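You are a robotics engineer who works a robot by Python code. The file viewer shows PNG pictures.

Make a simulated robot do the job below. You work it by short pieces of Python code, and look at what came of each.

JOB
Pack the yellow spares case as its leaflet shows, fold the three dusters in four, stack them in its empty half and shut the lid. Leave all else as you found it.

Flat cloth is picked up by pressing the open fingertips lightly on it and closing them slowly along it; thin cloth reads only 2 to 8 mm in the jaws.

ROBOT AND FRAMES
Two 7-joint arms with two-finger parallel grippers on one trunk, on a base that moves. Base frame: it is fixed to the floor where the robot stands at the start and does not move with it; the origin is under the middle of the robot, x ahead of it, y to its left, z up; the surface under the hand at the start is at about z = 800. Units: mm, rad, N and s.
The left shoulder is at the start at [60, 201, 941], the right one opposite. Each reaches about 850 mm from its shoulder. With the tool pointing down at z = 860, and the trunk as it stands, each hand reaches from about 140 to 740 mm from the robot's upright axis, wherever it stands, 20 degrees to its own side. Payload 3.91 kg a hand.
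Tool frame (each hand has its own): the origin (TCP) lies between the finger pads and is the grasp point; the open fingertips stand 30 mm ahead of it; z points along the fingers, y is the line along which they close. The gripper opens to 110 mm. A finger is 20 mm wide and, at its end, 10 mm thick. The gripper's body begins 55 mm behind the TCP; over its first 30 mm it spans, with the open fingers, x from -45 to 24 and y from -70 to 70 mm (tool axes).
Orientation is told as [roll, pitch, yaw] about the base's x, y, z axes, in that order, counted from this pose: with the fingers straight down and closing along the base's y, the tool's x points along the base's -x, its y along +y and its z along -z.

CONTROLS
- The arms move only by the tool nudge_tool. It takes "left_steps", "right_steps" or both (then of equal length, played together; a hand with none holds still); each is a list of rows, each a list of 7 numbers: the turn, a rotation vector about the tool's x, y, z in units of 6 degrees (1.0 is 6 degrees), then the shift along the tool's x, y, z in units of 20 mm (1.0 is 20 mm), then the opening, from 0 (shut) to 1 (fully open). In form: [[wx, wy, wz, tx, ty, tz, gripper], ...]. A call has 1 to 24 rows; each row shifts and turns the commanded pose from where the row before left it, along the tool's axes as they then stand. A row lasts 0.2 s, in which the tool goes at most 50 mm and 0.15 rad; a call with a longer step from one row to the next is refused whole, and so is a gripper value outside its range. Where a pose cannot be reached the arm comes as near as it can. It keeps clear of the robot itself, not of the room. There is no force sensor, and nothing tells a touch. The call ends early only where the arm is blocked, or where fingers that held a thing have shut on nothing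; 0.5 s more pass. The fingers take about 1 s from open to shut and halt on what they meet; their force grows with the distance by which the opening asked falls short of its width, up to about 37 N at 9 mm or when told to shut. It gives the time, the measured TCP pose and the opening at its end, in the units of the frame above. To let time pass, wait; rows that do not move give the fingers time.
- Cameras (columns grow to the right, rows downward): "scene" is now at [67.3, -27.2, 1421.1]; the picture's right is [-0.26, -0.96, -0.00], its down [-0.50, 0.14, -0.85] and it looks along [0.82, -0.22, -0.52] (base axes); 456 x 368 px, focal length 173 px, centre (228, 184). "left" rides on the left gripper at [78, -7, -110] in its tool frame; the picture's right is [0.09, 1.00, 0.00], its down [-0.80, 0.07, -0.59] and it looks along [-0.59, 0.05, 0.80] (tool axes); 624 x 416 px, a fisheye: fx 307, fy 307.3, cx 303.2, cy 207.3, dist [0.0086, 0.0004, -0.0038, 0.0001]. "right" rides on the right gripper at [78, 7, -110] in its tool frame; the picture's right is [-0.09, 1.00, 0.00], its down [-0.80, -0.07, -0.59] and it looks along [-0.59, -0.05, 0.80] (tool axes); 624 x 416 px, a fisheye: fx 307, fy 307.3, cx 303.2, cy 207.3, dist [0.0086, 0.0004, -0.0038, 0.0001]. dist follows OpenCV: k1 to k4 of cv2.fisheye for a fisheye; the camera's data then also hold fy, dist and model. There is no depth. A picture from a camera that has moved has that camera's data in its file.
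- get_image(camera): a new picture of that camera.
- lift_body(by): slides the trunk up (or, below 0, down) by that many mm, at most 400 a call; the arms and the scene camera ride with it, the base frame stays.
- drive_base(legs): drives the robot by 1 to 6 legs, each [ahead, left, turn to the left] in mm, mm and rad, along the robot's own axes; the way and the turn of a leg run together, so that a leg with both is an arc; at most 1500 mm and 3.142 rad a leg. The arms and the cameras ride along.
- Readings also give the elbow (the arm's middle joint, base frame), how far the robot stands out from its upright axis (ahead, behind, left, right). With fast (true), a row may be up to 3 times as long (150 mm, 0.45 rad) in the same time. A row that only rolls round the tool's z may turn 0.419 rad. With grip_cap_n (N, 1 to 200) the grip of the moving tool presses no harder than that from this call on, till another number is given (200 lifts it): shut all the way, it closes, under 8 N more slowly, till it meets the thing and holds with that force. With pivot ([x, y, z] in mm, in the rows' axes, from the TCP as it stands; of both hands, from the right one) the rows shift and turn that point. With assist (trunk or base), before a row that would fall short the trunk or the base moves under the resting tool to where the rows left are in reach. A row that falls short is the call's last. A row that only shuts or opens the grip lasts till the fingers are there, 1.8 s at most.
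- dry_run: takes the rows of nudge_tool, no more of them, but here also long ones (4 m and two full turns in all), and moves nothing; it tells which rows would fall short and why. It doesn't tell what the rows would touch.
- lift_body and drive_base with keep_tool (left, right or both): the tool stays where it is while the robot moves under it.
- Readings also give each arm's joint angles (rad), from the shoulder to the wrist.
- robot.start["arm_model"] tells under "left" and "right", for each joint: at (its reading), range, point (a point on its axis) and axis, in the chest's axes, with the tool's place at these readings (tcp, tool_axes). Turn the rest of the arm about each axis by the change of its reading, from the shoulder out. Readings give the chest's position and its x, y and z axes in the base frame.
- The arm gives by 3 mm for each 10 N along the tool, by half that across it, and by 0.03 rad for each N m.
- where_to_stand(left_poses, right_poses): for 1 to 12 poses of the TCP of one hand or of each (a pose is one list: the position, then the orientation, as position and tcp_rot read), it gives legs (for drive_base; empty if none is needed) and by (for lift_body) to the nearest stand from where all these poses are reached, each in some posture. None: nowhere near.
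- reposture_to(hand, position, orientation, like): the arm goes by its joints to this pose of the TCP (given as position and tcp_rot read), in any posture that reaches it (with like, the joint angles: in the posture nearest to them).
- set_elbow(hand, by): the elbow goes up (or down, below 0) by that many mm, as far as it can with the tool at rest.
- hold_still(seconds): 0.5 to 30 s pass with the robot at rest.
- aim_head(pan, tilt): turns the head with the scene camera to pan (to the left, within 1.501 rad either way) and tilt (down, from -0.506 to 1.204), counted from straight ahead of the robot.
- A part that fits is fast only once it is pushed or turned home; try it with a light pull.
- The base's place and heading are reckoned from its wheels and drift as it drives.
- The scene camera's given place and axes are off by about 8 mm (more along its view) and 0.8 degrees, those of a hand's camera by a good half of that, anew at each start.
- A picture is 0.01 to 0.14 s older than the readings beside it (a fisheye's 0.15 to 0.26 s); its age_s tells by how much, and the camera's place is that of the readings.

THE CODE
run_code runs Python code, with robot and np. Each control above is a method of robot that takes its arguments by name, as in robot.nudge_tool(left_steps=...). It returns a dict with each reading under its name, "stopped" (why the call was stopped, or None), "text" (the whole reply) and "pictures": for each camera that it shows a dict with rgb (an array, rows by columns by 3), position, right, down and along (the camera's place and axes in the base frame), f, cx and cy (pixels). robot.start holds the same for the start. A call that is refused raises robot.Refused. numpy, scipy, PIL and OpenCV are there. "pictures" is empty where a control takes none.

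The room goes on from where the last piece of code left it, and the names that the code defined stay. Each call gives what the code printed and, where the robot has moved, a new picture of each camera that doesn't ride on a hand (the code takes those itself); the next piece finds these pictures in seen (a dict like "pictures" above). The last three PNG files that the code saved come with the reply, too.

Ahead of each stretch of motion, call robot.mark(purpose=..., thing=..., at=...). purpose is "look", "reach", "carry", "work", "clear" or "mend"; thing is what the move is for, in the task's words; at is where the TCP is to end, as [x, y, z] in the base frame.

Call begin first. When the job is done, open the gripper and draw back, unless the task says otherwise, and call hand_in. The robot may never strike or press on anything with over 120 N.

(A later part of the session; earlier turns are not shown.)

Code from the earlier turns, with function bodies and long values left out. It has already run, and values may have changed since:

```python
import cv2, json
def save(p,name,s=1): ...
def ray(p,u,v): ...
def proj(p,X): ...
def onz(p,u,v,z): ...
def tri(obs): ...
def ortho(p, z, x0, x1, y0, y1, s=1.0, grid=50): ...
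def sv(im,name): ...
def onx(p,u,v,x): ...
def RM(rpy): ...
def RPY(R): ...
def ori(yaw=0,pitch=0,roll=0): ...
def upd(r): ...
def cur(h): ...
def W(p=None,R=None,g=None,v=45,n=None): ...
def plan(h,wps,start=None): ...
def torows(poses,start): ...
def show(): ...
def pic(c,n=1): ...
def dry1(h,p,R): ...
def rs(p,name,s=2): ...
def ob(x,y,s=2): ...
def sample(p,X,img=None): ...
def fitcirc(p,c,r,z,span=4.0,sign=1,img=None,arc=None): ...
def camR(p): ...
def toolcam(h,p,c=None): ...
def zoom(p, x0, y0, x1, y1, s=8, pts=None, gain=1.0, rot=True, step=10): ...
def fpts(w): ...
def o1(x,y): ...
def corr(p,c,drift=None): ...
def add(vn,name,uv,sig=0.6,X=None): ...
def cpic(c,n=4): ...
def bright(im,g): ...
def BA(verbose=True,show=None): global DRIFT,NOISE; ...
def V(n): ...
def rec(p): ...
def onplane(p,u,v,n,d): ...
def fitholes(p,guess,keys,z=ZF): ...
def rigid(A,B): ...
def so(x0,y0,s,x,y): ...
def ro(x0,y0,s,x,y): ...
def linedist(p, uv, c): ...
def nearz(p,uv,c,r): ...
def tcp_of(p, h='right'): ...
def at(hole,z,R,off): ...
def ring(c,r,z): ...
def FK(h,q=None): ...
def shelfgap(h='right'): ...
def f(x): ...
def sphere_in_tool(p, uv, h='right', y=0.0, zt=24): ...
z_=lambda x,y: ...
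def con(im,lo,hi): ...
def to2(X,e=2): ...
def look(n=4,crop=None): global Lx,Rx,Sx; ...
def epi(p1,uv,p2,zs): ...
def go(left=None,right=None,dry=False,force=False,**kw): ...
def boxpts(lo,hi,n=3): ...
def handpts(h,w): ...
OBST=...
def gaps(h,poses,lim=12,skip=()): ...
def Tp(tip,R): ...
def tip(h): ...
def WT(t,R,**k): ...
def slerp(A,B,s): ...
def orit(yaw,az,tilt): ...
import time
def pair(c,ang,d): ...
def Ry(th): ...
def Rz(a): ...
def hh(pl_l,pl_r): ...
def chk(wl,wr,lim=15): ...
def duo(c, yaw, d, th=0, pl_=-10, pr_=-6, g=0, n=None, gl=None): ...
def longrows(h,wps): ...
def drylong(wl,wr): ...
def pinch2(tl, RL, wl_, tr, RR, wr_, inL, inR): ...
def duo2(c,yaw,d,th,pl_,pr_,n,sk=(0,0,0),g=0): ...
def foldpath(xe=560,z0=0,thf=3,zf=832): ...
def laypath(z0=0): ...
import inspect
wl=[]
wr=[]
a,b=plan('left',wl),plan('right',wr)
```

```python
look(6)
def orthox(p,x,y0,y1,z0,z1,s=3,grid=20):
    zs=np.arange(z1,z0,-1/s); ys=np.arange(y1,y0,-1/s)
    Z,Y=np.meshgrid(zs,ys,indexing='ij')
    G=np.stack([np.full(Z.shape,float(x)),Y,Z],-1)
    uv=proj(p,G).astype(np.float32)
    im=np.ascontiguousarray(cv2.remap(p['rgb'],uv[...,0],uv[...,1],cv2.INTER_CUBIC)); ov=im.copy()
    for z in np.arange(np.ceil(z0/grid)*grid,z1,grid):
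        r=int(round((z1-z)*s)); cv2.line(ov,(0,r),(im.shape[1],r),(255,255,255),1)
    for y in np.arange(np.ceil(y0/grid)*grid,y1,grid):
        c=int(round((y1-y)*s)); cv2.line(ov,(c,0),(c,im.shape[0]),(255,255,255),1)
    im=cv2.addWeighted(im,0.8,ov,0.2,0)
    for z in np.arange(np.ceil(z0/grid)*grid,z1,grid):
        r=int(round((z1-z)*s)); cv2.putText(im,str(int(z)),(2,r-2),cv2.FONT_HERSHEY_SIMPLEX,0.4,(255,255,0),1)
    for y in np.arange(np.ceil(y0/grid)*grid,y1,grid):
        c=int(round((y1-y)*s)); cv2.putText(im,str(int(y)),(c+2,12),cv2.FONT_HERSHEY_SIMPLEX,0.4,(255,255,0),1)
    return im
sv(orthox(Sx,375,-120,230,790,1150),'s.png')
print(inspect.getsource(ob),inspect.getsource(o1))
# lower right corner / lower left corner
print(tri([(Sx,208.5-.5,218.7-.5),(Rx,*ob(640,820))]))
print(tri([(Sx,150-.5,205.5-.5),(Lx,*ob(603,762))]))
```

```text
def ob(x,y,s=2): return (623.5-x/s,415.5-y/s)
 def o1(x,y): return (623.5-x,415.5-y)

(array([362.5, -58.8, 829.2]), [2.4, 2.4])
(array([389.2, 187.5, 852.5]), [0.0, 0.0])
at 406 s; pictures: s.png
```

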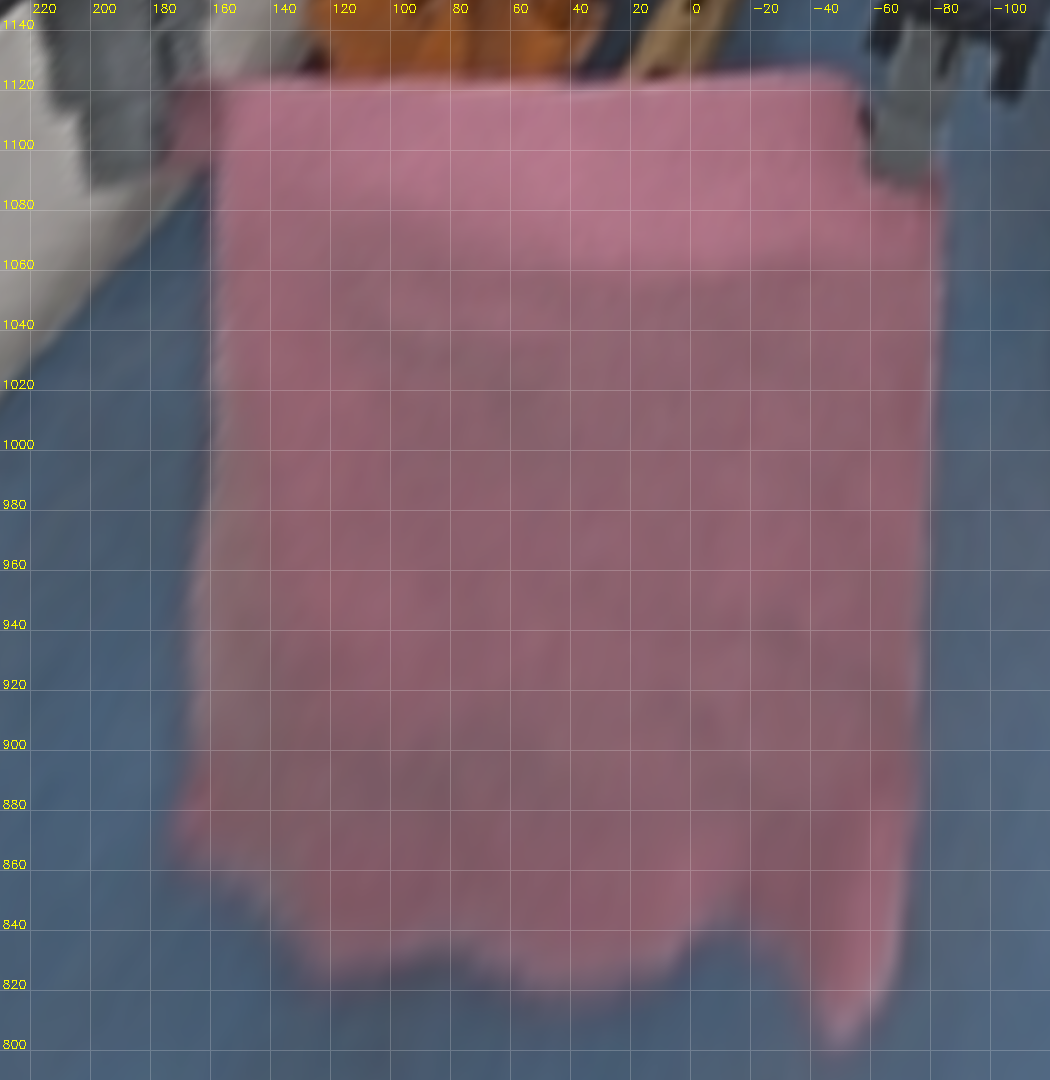

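```python
wl=[];wr=[]
for x,z,pl_,n in [(305,1092,-10,3),(243,1068,-6,3),(226,1016,2,3),(295,976,6,3),(410,914,6,4),(485,887,6,3),(525,880,6,2)]:
    wl.append(WT([x,180,z],ori(-90,pl_,0),g=0,n=n)); wr.append(WT([x,-69.5,z],ori(90,-20,0),g=0,n=n))
chk(wl,wr,20)
go(left=wl,right=wr,dry=True)
```

```text
n 21 21 L {} R {} hands (180.4, 20)
rows 21 every row is in reach
at 406 s; pictures: scene
```

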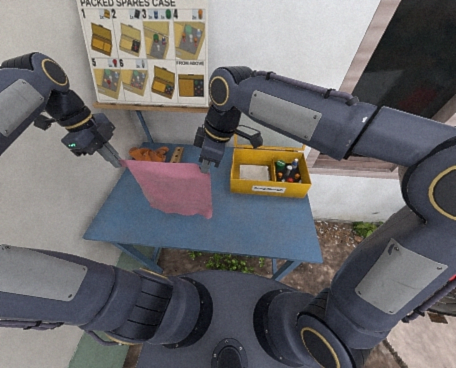

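```python
wl[-1]=WT([518,180,880],ori(-90,6,0),g=0,n=2); wr[-1]=WT([518,-69.5,880],ori(90,-20,0),g=0,n=2)
robot.mark(purpose='work',thing='pink duster',at=[518,177,910])
go(left=wl,right=wr)
look(5)
sv(ortho(Sx,801,230,560,-140,250,3,20),'s.png'); rs(Lx,'l.png'); rs(Rx,'r.png')
print(tip('left'),tip('right'))
```

```text
rows 21
left [518.1 176.3 909.5] [  0.2   6.4 -90.2] w 1.9 elbow [234.0, 195.0, 1245.0] q [0.456, 0.599, 0.389, 1.47, -0.749, 1.155, -1.374]
right [517.  -79.3 907.7] [  0.2 -20.1  90. ] w 1.5 elbow [315.0, -354.0, 1230.0] q [-0.38, 0.955, 0.215, 1.295, -0.216, 0.916, -0.939]
t 411.6 base [2.1, -180.1, -0.0] chest [2.9, -178.4, 1011.3]
[518.2 179.7 879.7] [516.9 -69.  879.5]
at 412 s; pictures: scene, s.png, l.png, r.png
```

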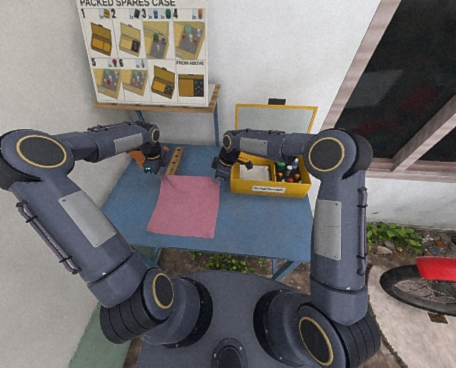

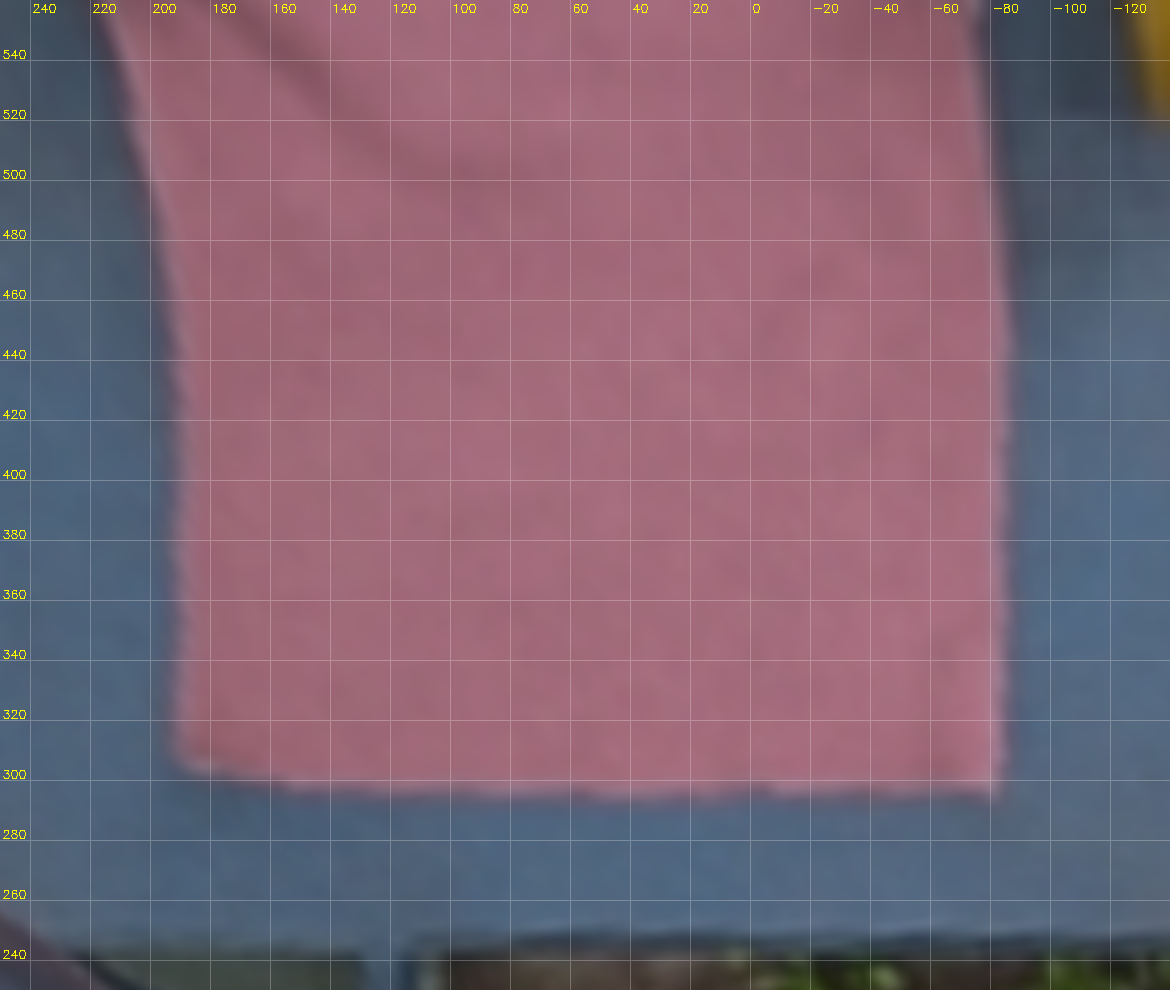

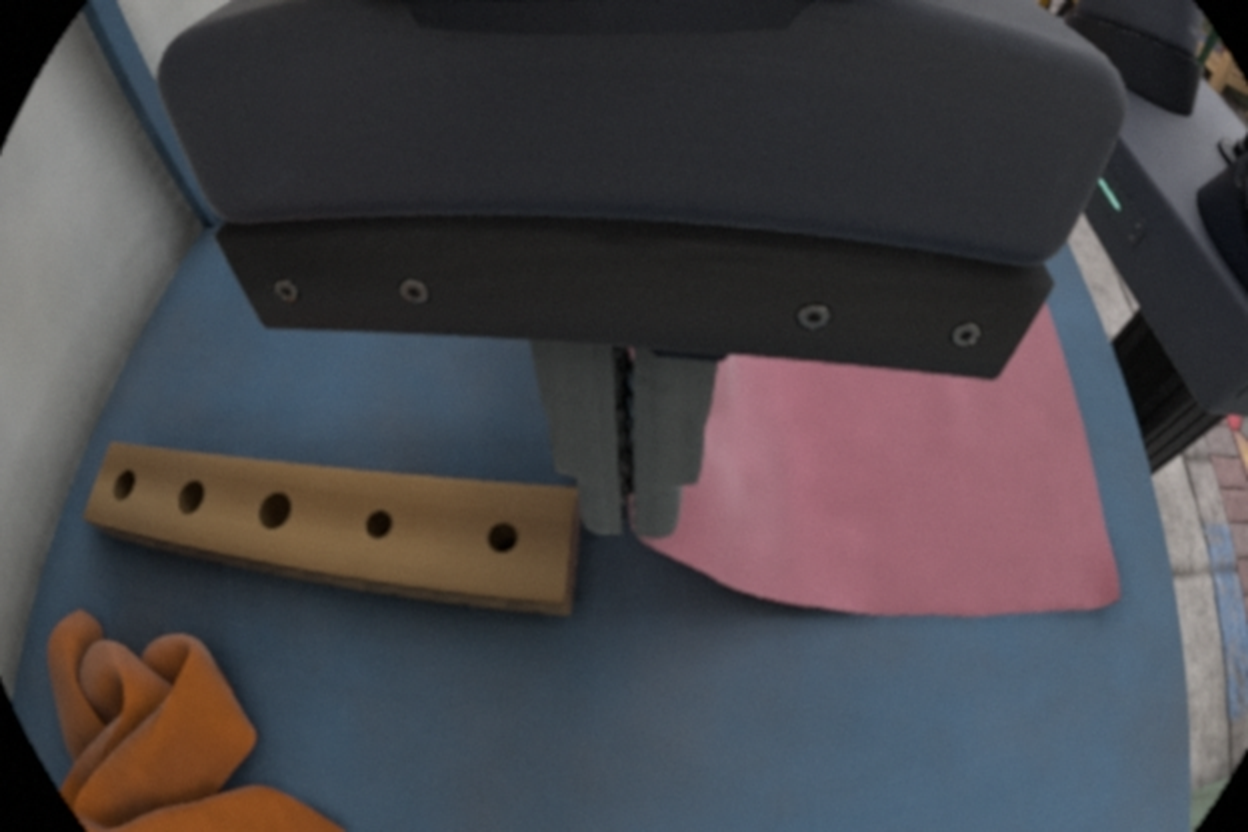

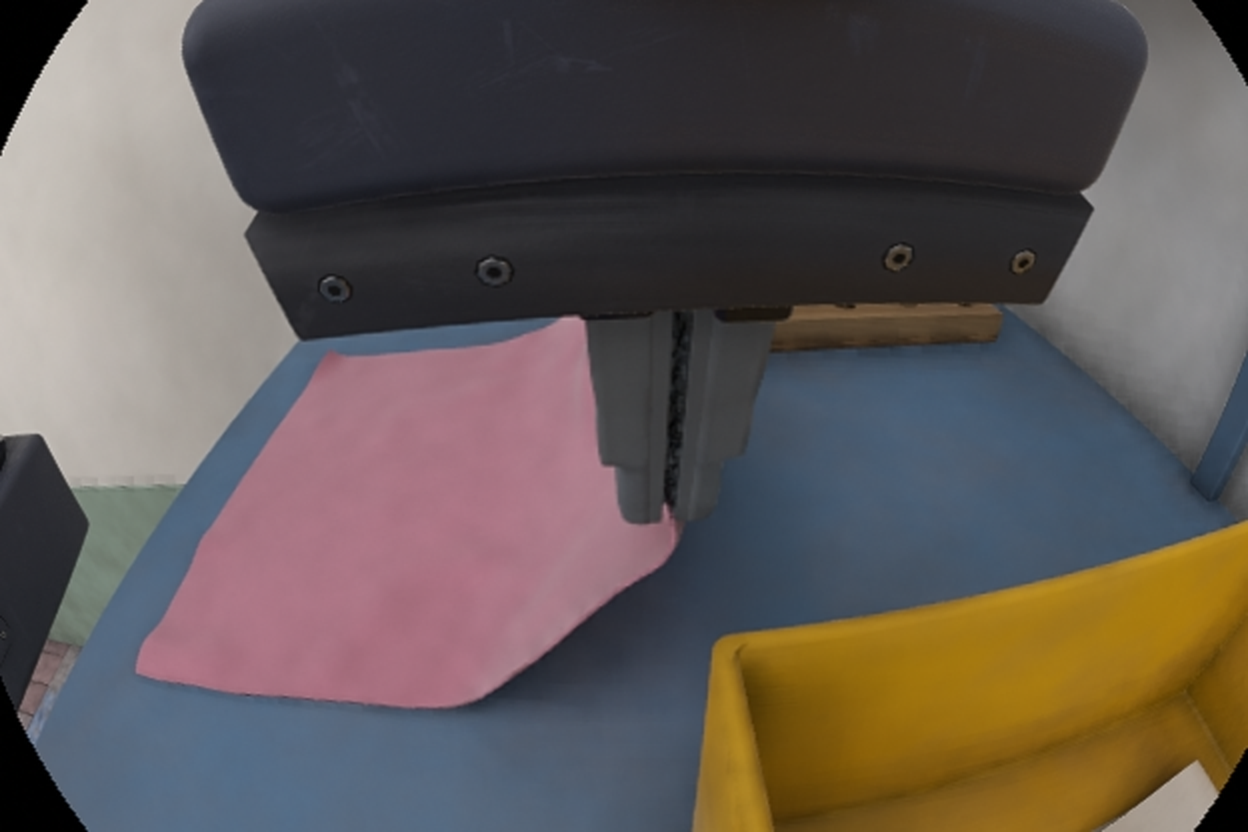

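```python
print(onz(Lx,*ob(1118,603),802),onz(Rx,*ob(138,672),801))
print(tri([(Lx,*ob(1118,600)),(Rx,*ob(328,352))]))
wl=[];wr=[]
for xl,xr,z,th,pr_,n in [(481,479,904,4,-20,2),(433,429,916,10,-20,2),(377,371,903,18,-19,2),(340,330,866,23,-18,2),(325,314,832,24,-17,2),(321,310,817,24,-17,2)]:
    wl.append(WT([xl,180.5,z],Ry(th)@ori(-90,6,0),g=0,n=n)); wr.append(WT([xr,-69.5,z],Ry(th)@ori(90,pr_,0),g=0,n=n))
chk(wl,wr,20)
go(left=wl,right=wr,dry=True)
```

```text
[296.3 188.6 802. ] [296.6 -81.2 801. ]
(array([301.4, 188.5, 808. ]), [0.2, 0.2])
n 12 12 L {} R {} hands (175.5, 11)
rows 12 every row is in reach
at 412 s; pictures: scene
```

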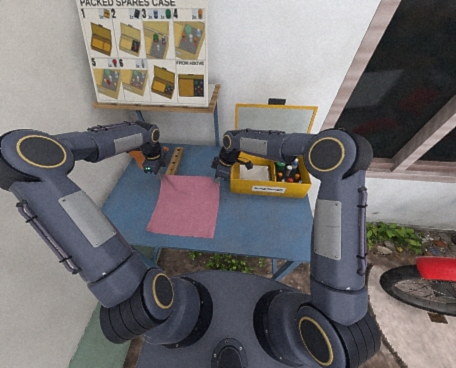

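```python
robot.mark(purpose='work',thing='pink duster',at=[309,177,844])
go(left=wl,right=wr,cmd=True)
look(5)
sv(ortho(Sx,803,230,500,-140,250,3,20),'s.png'); rs(Lx,'l.png'); rs(Rx,'r.png')
print(tip('left'),tip('right'))
```

```text
rows 12
left [308.8 178.3 843.1] [ 24.1   5.5 -87.9] w 1.9 elbow [93.0, 173.0, 1312.0] q [0.92, 0.147, 0.298, 2.482, -2.171, 0.161, -0.127]
right [297.  -78.3 843.5] [-24.9 -15.7  97.4] w 1.5 elbow [94.0, -210.0, 1301.0] q [-1.443, 0.888, -0.532, 2.225, -0.59, -0.077, -0.003]
t 414.7 base [2.1, -180.1, -0.0] chest [1.1, -178.0, 1011.3]
[321.  181.4 815.8] [308.6 -69.4 817.3]
at 415 s; pictures: scene, s.png, l.png, r.png
```

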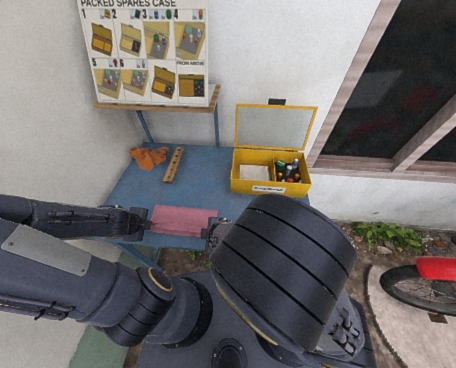

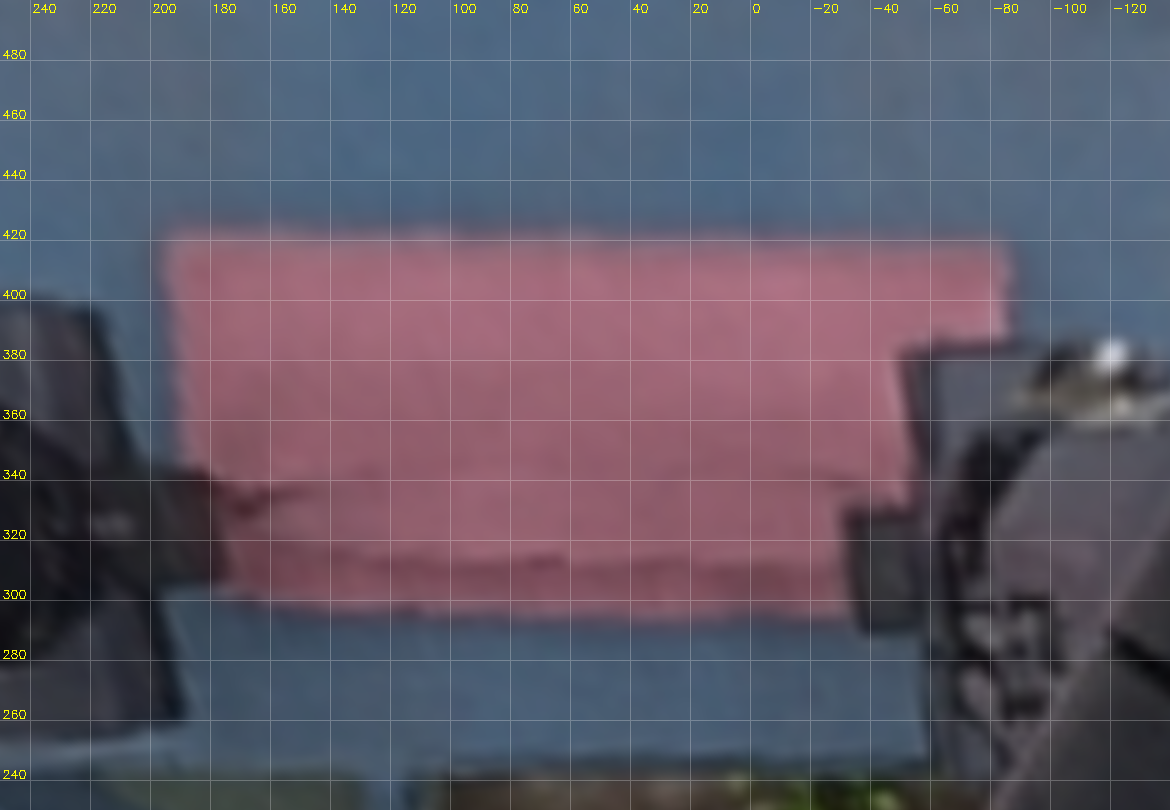

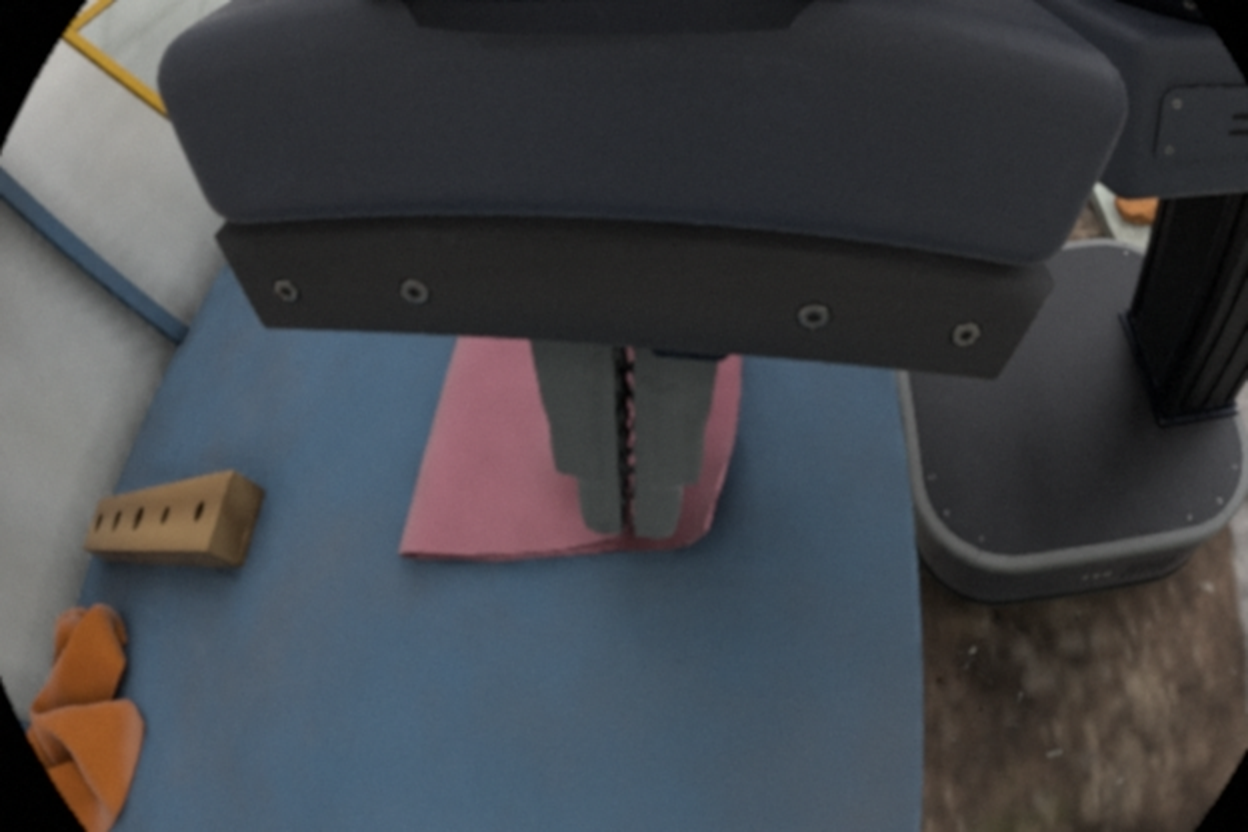

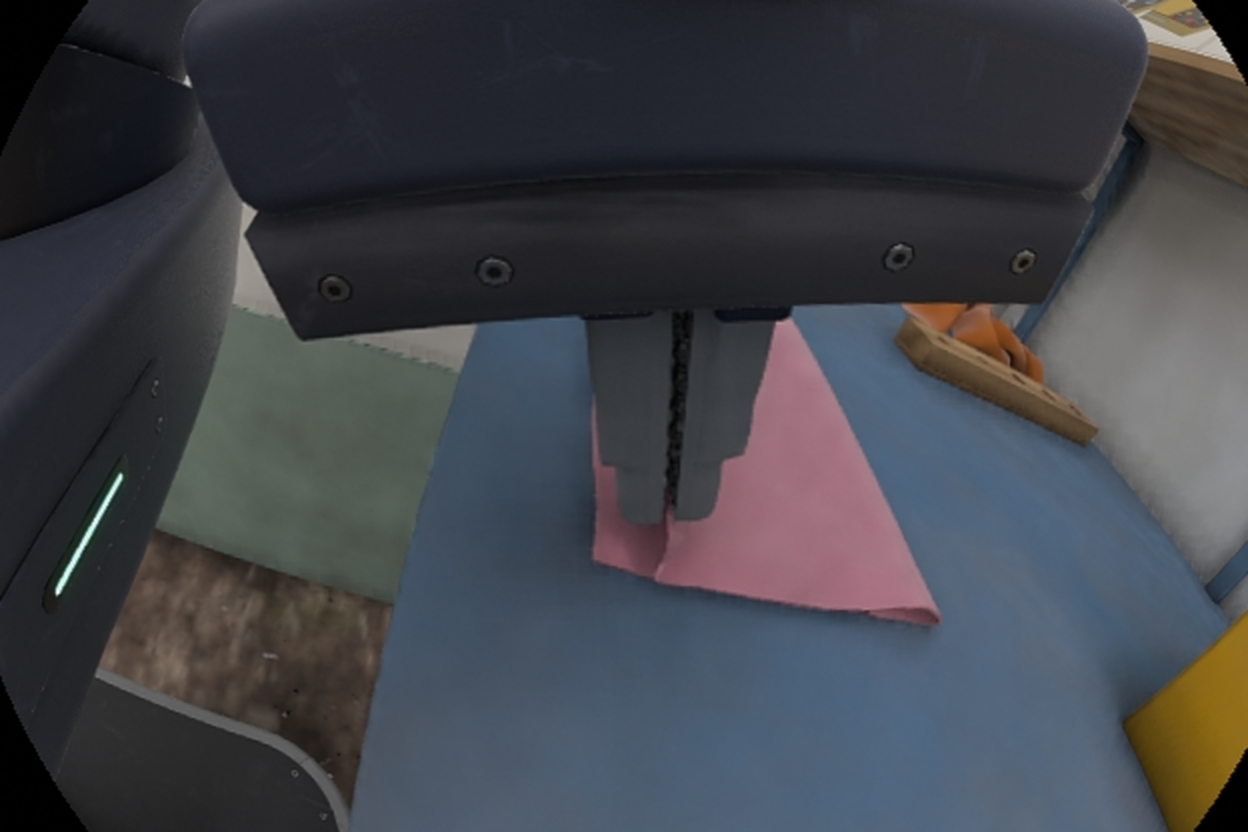

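```python
for nm,p,uv,z in [('R low corner',Rx,(594,560),801),('R touch',Rx,(657,580),803),('R fold',Rx,(940,622),803),('L fold',Lx,(402,553),803),('L corner',Lx,(706,535),806)]:
    print(nm,onz(p,*ob(*uv),z))
a=zoom(Rx,280,220,480,330,6); b=zoom(Lx,190,210,390,320,6,gain=1.5)
sv(np.vstack([a,b]),'z.png')
```

```text
R low corner [295.2 -81.9 801. ]
R touch [311.5 -86.  803. ]
R fold [417.2 -85.  803. ]
L fold [419.4 189.4 803. ]
L corner [304.3 188.9 806. ]
at 415 s; pictures: z.png
```

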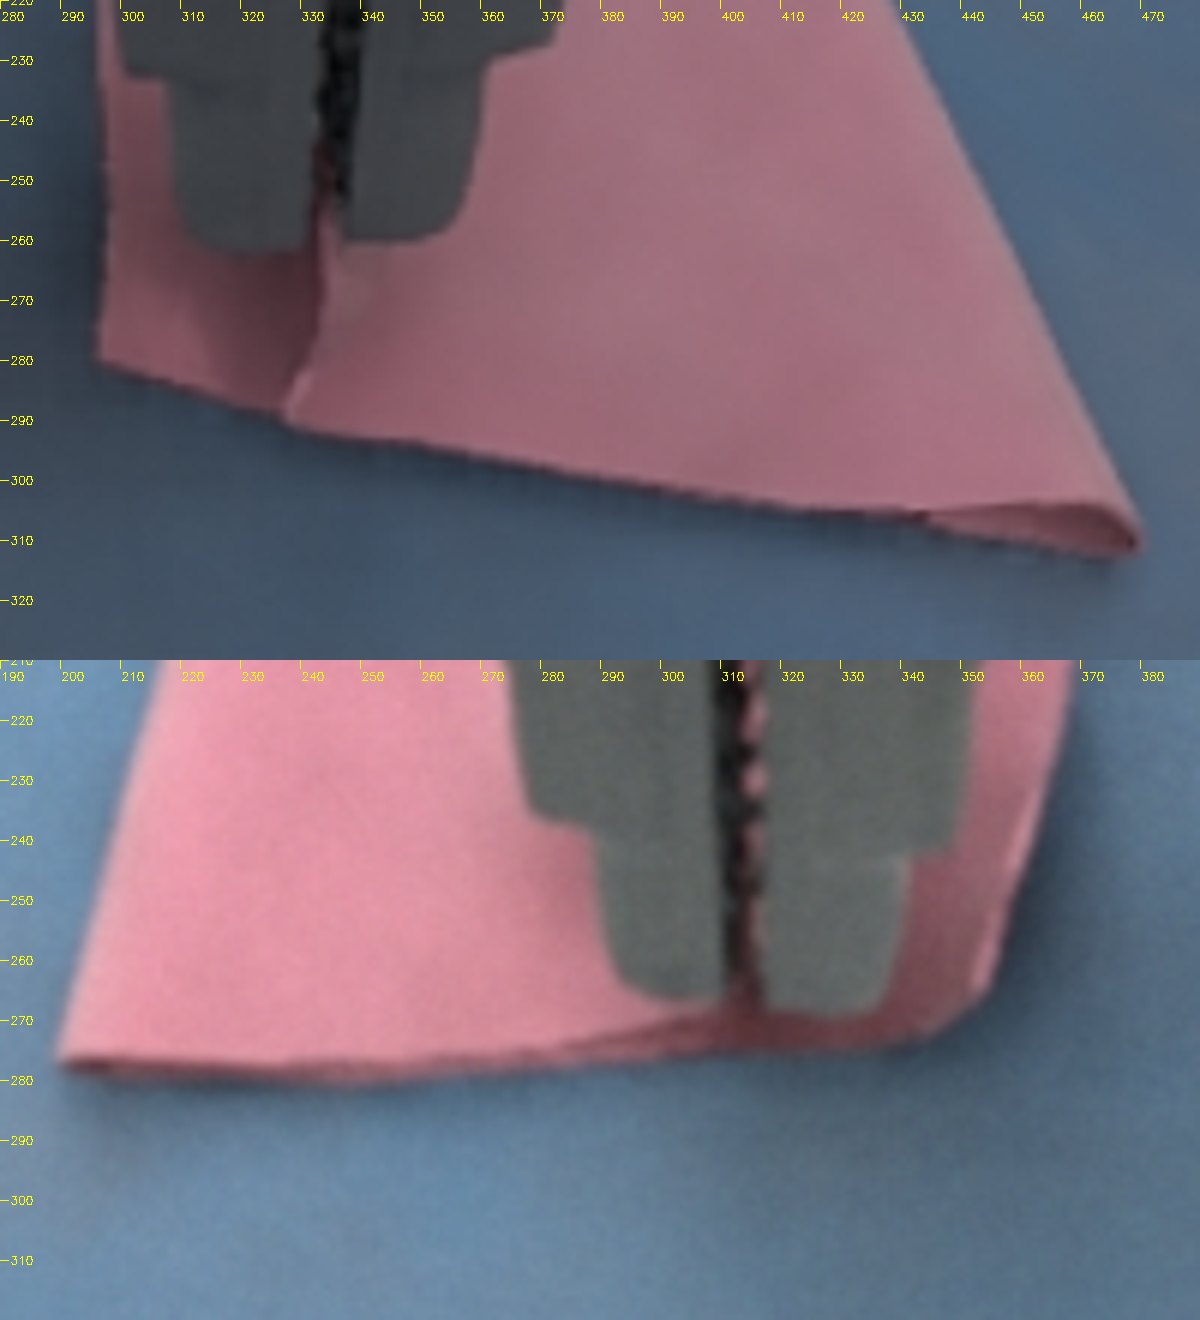

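```python
g14=14/110
RLp=ori(-3,-11,4.5); RRp=ori(177,-3,0)
wl=[WT([321,180.5,817],Ry(24)@ori(-90,6,0),g=g14,n=1),WT([321,180.5,817],Ry(24)@ori(-90,6,0),g=g14,n=1),WT([304,180.5,813],Ry(19)@ori(-90,4,0),g=g14,n=2),WT([274,180.5,811],Ry(13)@ori(-90,2,0),g=g14,n=2),WT([268,172,850],Ry(6)@ori(-85,0,0),g=0.2,n=2),WT([288,70,888],ori(-45,-5,2),g=0.35,n=5),WT([309,-57,866],RLp,g=52/110,n=6)]
wr=[WT([310,-69.5,817],Ry(24)@ori(90,-17,0),g=g14,n=1),WT([310,-69.5,817],Ry(24)@ori(90,-17,0),g=g14,n=1),WT([294,-69.5,814],Ry(19)@ori(90,-13,0),g=g14,n=2),WT([264,-69.5,812],Ry(13)@ori(90,-8,0),g=g14,n=2),WT([264,-74,852],Ry(6)@ori(95,-5,0),g=0.2,n=2),WT([370,-85,892],ori(135,-4,0),g=0.3,n=5),WT([406,-66,866],RRp,g=40/110,n=6)]
chk(wl,wr,20)
go(left=wl,right=wr,dry=True,cmd=True)
```

```text
n 19 19 L {} R {} hands (27.9, 18)
rows 19 every row is in reach
at 415 s; pictures: scene
```

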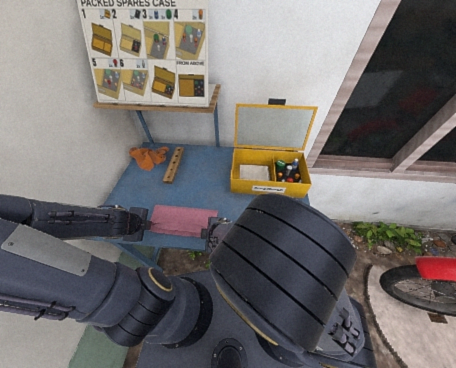

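```python
robot.mark(purpose='clear',thing='pink duster',at=[265,172,880])
go(left=wl[:5],right=wr[:5],cmd=True)
look(5)
sv(ortho(Sx,803,230,500,-140,250,3,20),'s.png'); rs(Lx,'l.png'); rs(Rx,'r.png')
print(tip('left'),tip('right'))
```

```text
rows 8
left [265.4 173.1 879. ] [  6.1  -0.1 -85.2] w 22.0 elbow [57.0, 131.0, 1331.0] q [0.96, -0.026, 0.38, 2.372, -0.445, 0.546, -1.723]
right [259.5 -76.5 881.6] [-5.8 -4.4 95.6] w 21.7 elbow [179.0, -297.0, 1316.0] q [-0.997, 0.709, 0.038, 2.021, -0.414, 0.632, -0.3]
t 417.7 base [2.1, -180.1, -0.0] chest [1.2, -178.3, 1011.3]
[268.6 173.3 849.2] [262.3 -73.9 851.8]
at 418 s; pictures: scene, s.png, l.png, r.png
```

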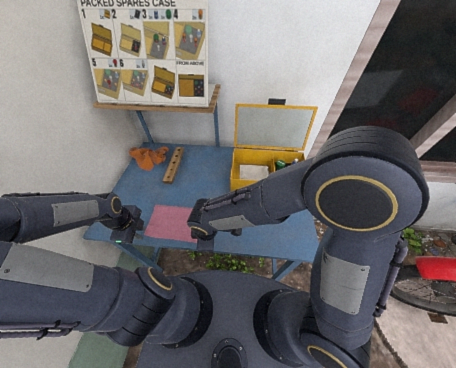

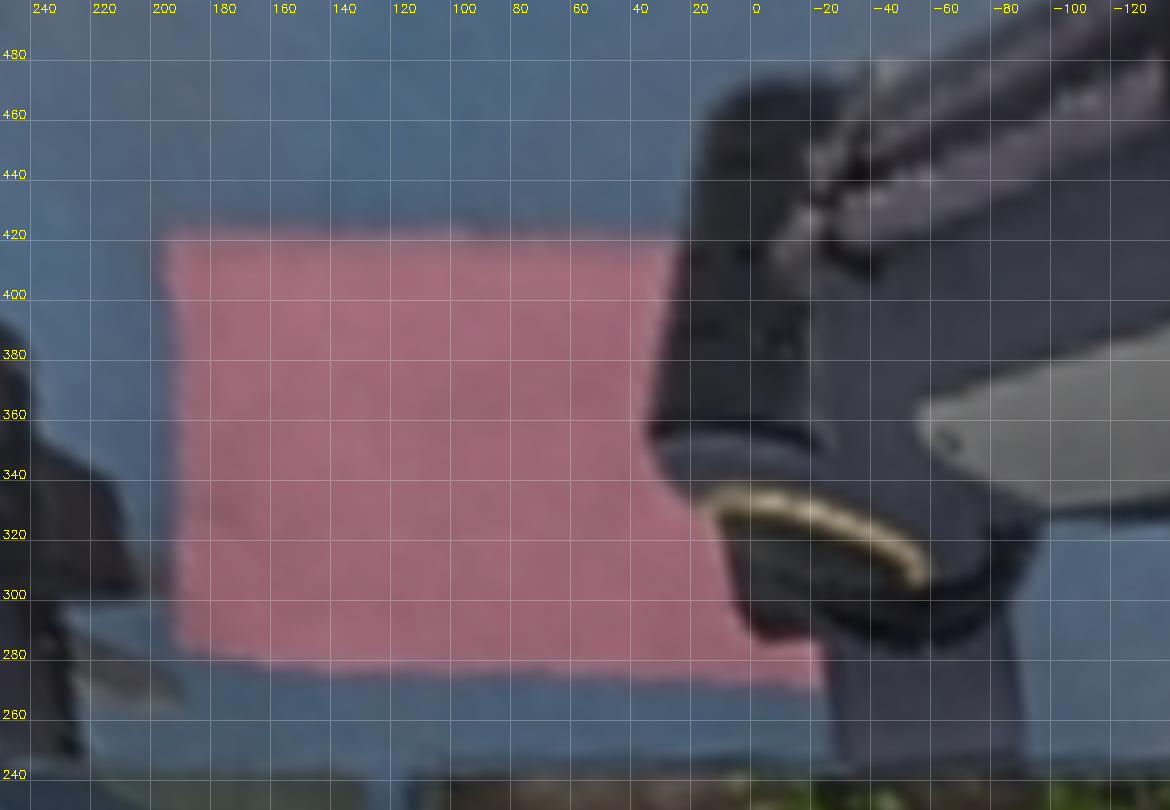

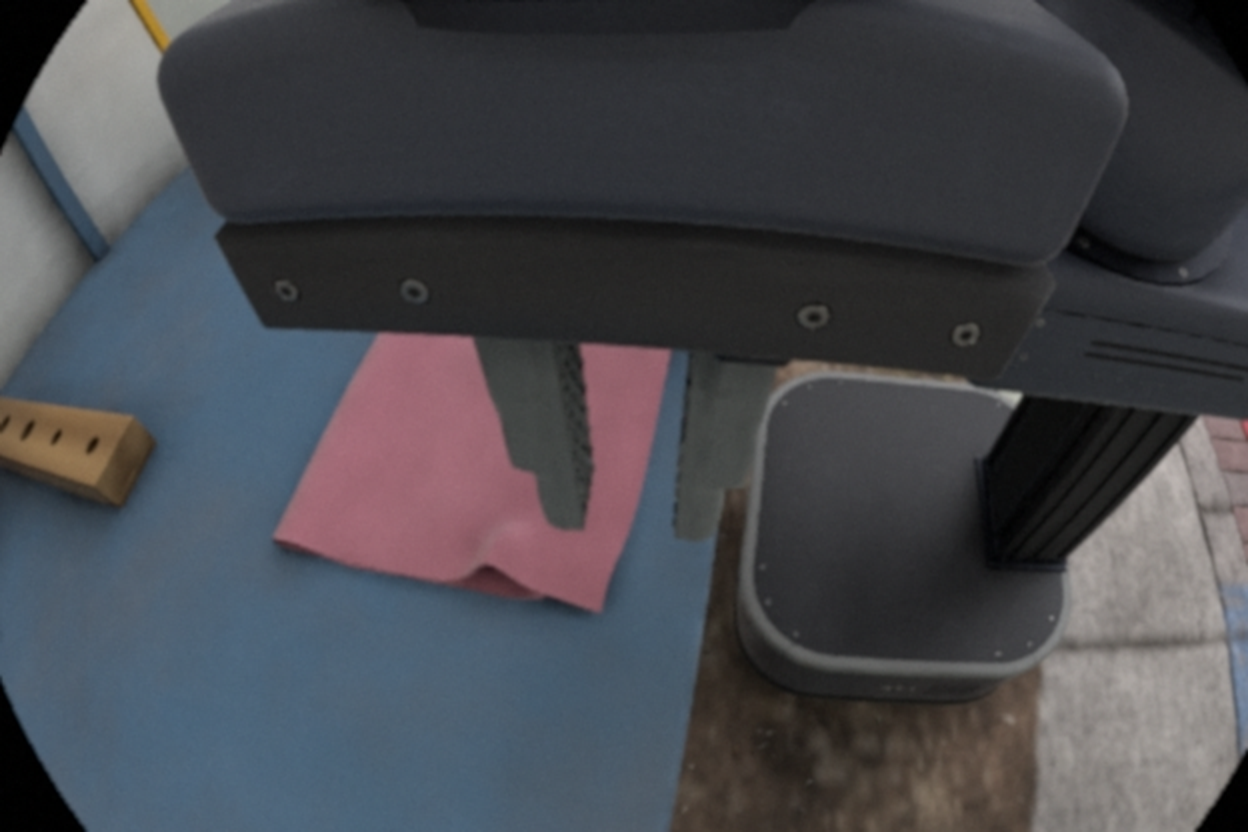

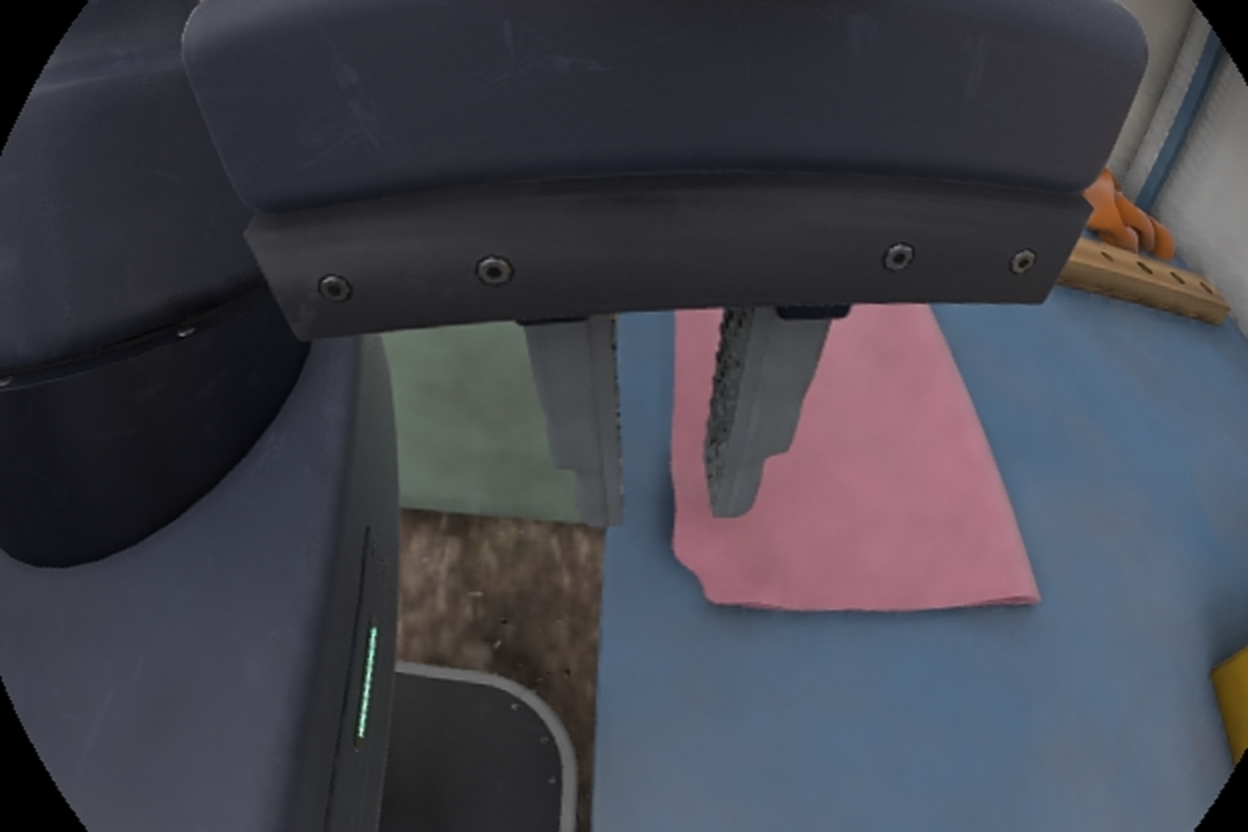

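```python
a=con(zoom(Rx,320,250,420,320,10),40,200); b=con(zoom(Lx,220,250,320,320,10),20,170)
sv(np.vstack([a,b]),'z.png')
sv(ortho(Rx,803,250,440,-110,20,6,10),'r.png')
for nm,p,uv,z in [('R a',Rx,(676,555),803),('R b',Rx,(710,600),803),('R fold',Rx,(1040,601),804),('L fold',Lx,(276,541),804),('L corner',Lx,(601,612),801),('L low',Lx,(545,598),802)]:
    print(nm,onz(p,*ob(*uv),z))
```

```text
R a [272.7 -64.8 803. ]
R b [283.5 -81.2 803. ]
R fold [416.1 -85.9 804. ]
L fold [420.8 190.  804. ]
L corner [282.9 190.3 801. ]
L low [302.4 188.9 802. ]
at 418 s; pictures: z.png, r.png
```

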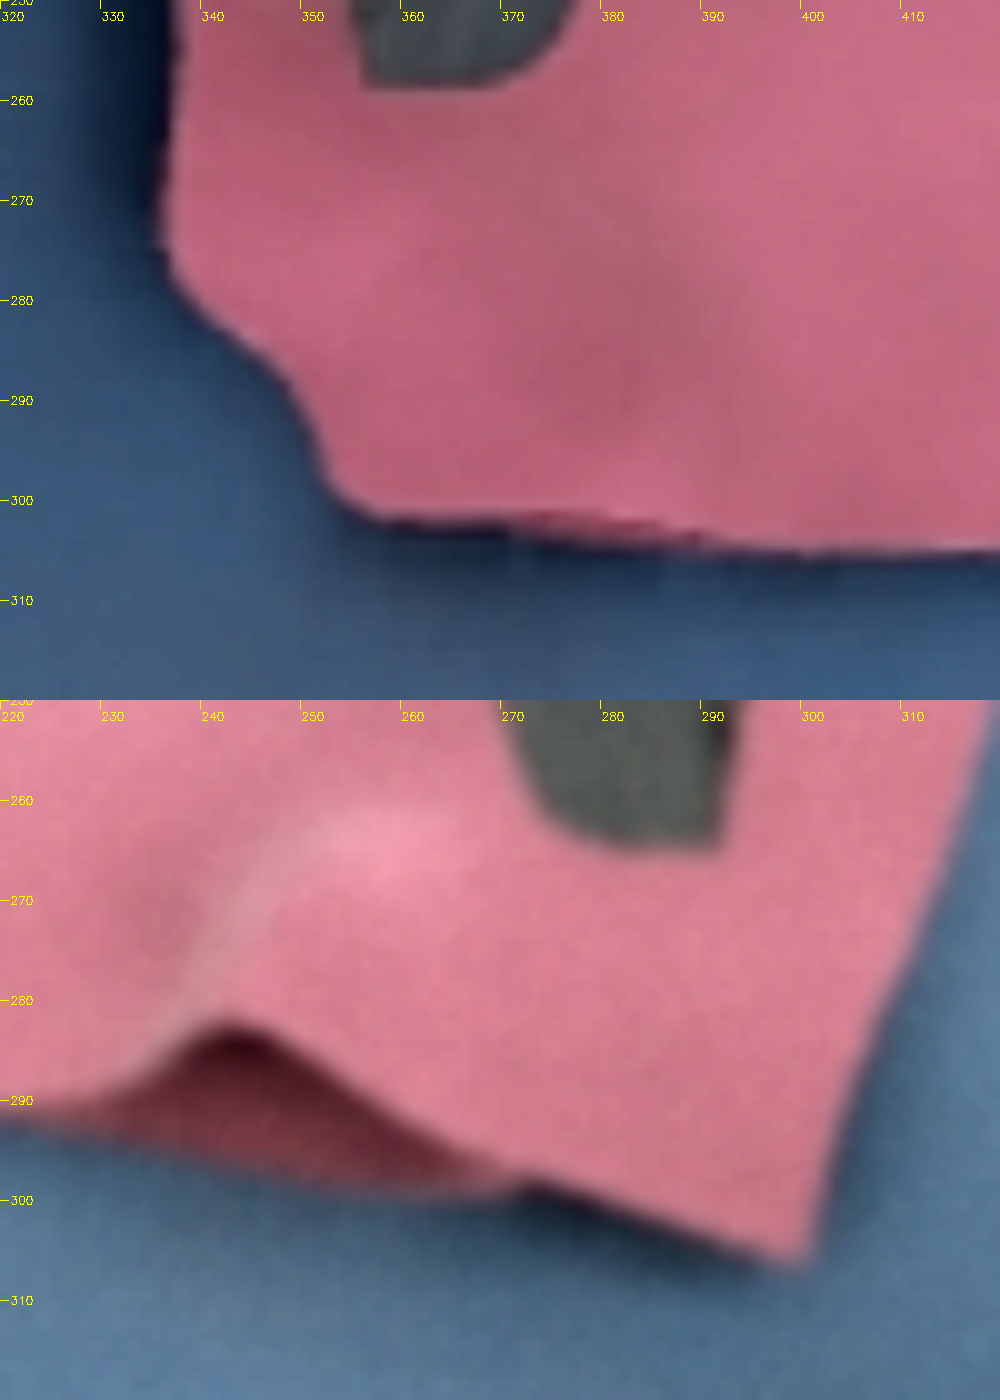

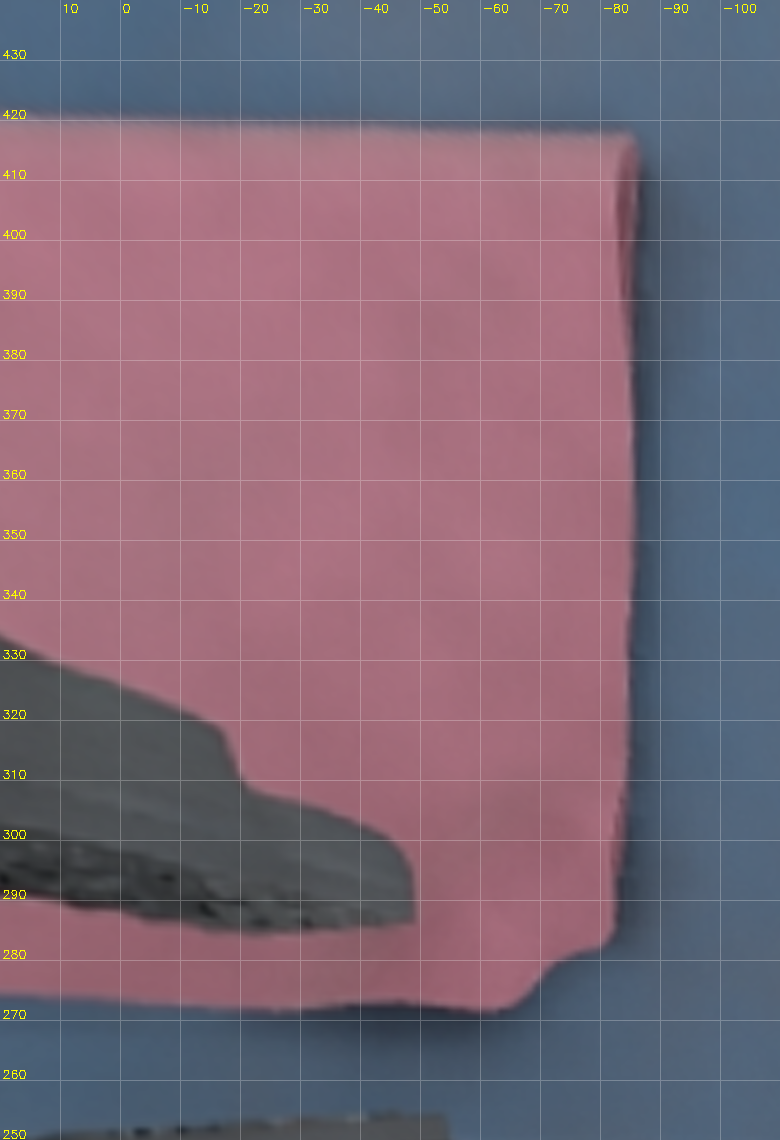

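```python
print(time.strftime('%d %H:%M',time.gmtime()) if hasattr(time,'strftime') else '')
g60=60/110
RL0=ori(0,0,0); RR0=ori(180,0,0)
wl=[WT([330,152,862],ori(-42,0,0),g=0.4,n=6),WT([376,134,828],RL0,g=g60,n=6),WT([376,134,806],RL0,g=g60,n=2),WT([376,134,801.6],RL0,g=g60,n=2)]
wr=[WT([325,-55,864],ori(138,0,0),g=0.4,n=6),WT([374,-29,828],RR0,g=g60,n=6),WT([374,-29,806],RR0,g=g60,n=2),WT([374,-29,801.6],RR0,g=g60,n=2)]
chk(wl,wr,20)
go(left=wl,right=wr,dry=True,cmd=True)
```

```text
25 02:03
n 16 16 L {} R {} hands (23.7, 11)
rows 16 every row is in reach
at 418 s; pictures: scene
```

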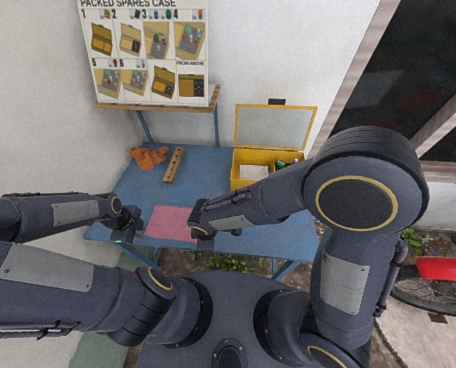

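```python
robot.mark(purpose='mend',thing='pink duster',at=[388,134,832])
wl.append(WT([388,134,801.6],RL0,g=g60,n=3)); wr.append(WT([386,-29,801.6],RR0,g=g60,n=3))
go(left=wl,right=wr,cmd=True)
look(5)
sv(ortho(Sx,803,230,500,-140,250,3,20),'s.png'); rs(Lx,'l.png'); rs(Rx,'r.png')
print(tip('left'),tip('right'))
```

```text
rows 19
left [387.5 134.9 832.4] [ 0.3  0.  -0.3] w 60.0 elbow [192.0, 186.0, 1276.0] q [0.464, 0.44, 0.208, 2.028, -0.7, 0.703, 0.271]
right [383.7 -29.  832. ] [   0.2   -0.3 -179.9] w 59.7 elbow [315.0, -282.0, 1208.0] q [-0.565, 1.11, 0.382, 1.484, -0.716, 0.998, -1.84]
t 422.2 base [2.1, -180.1, -0.0] chest [1.5, -178.4, 1011.0]
[387.5 135.  802.4] [383.6 -29.1 802. ]
at 422 s; pictures: scene, s.png, l.png, r.png
```

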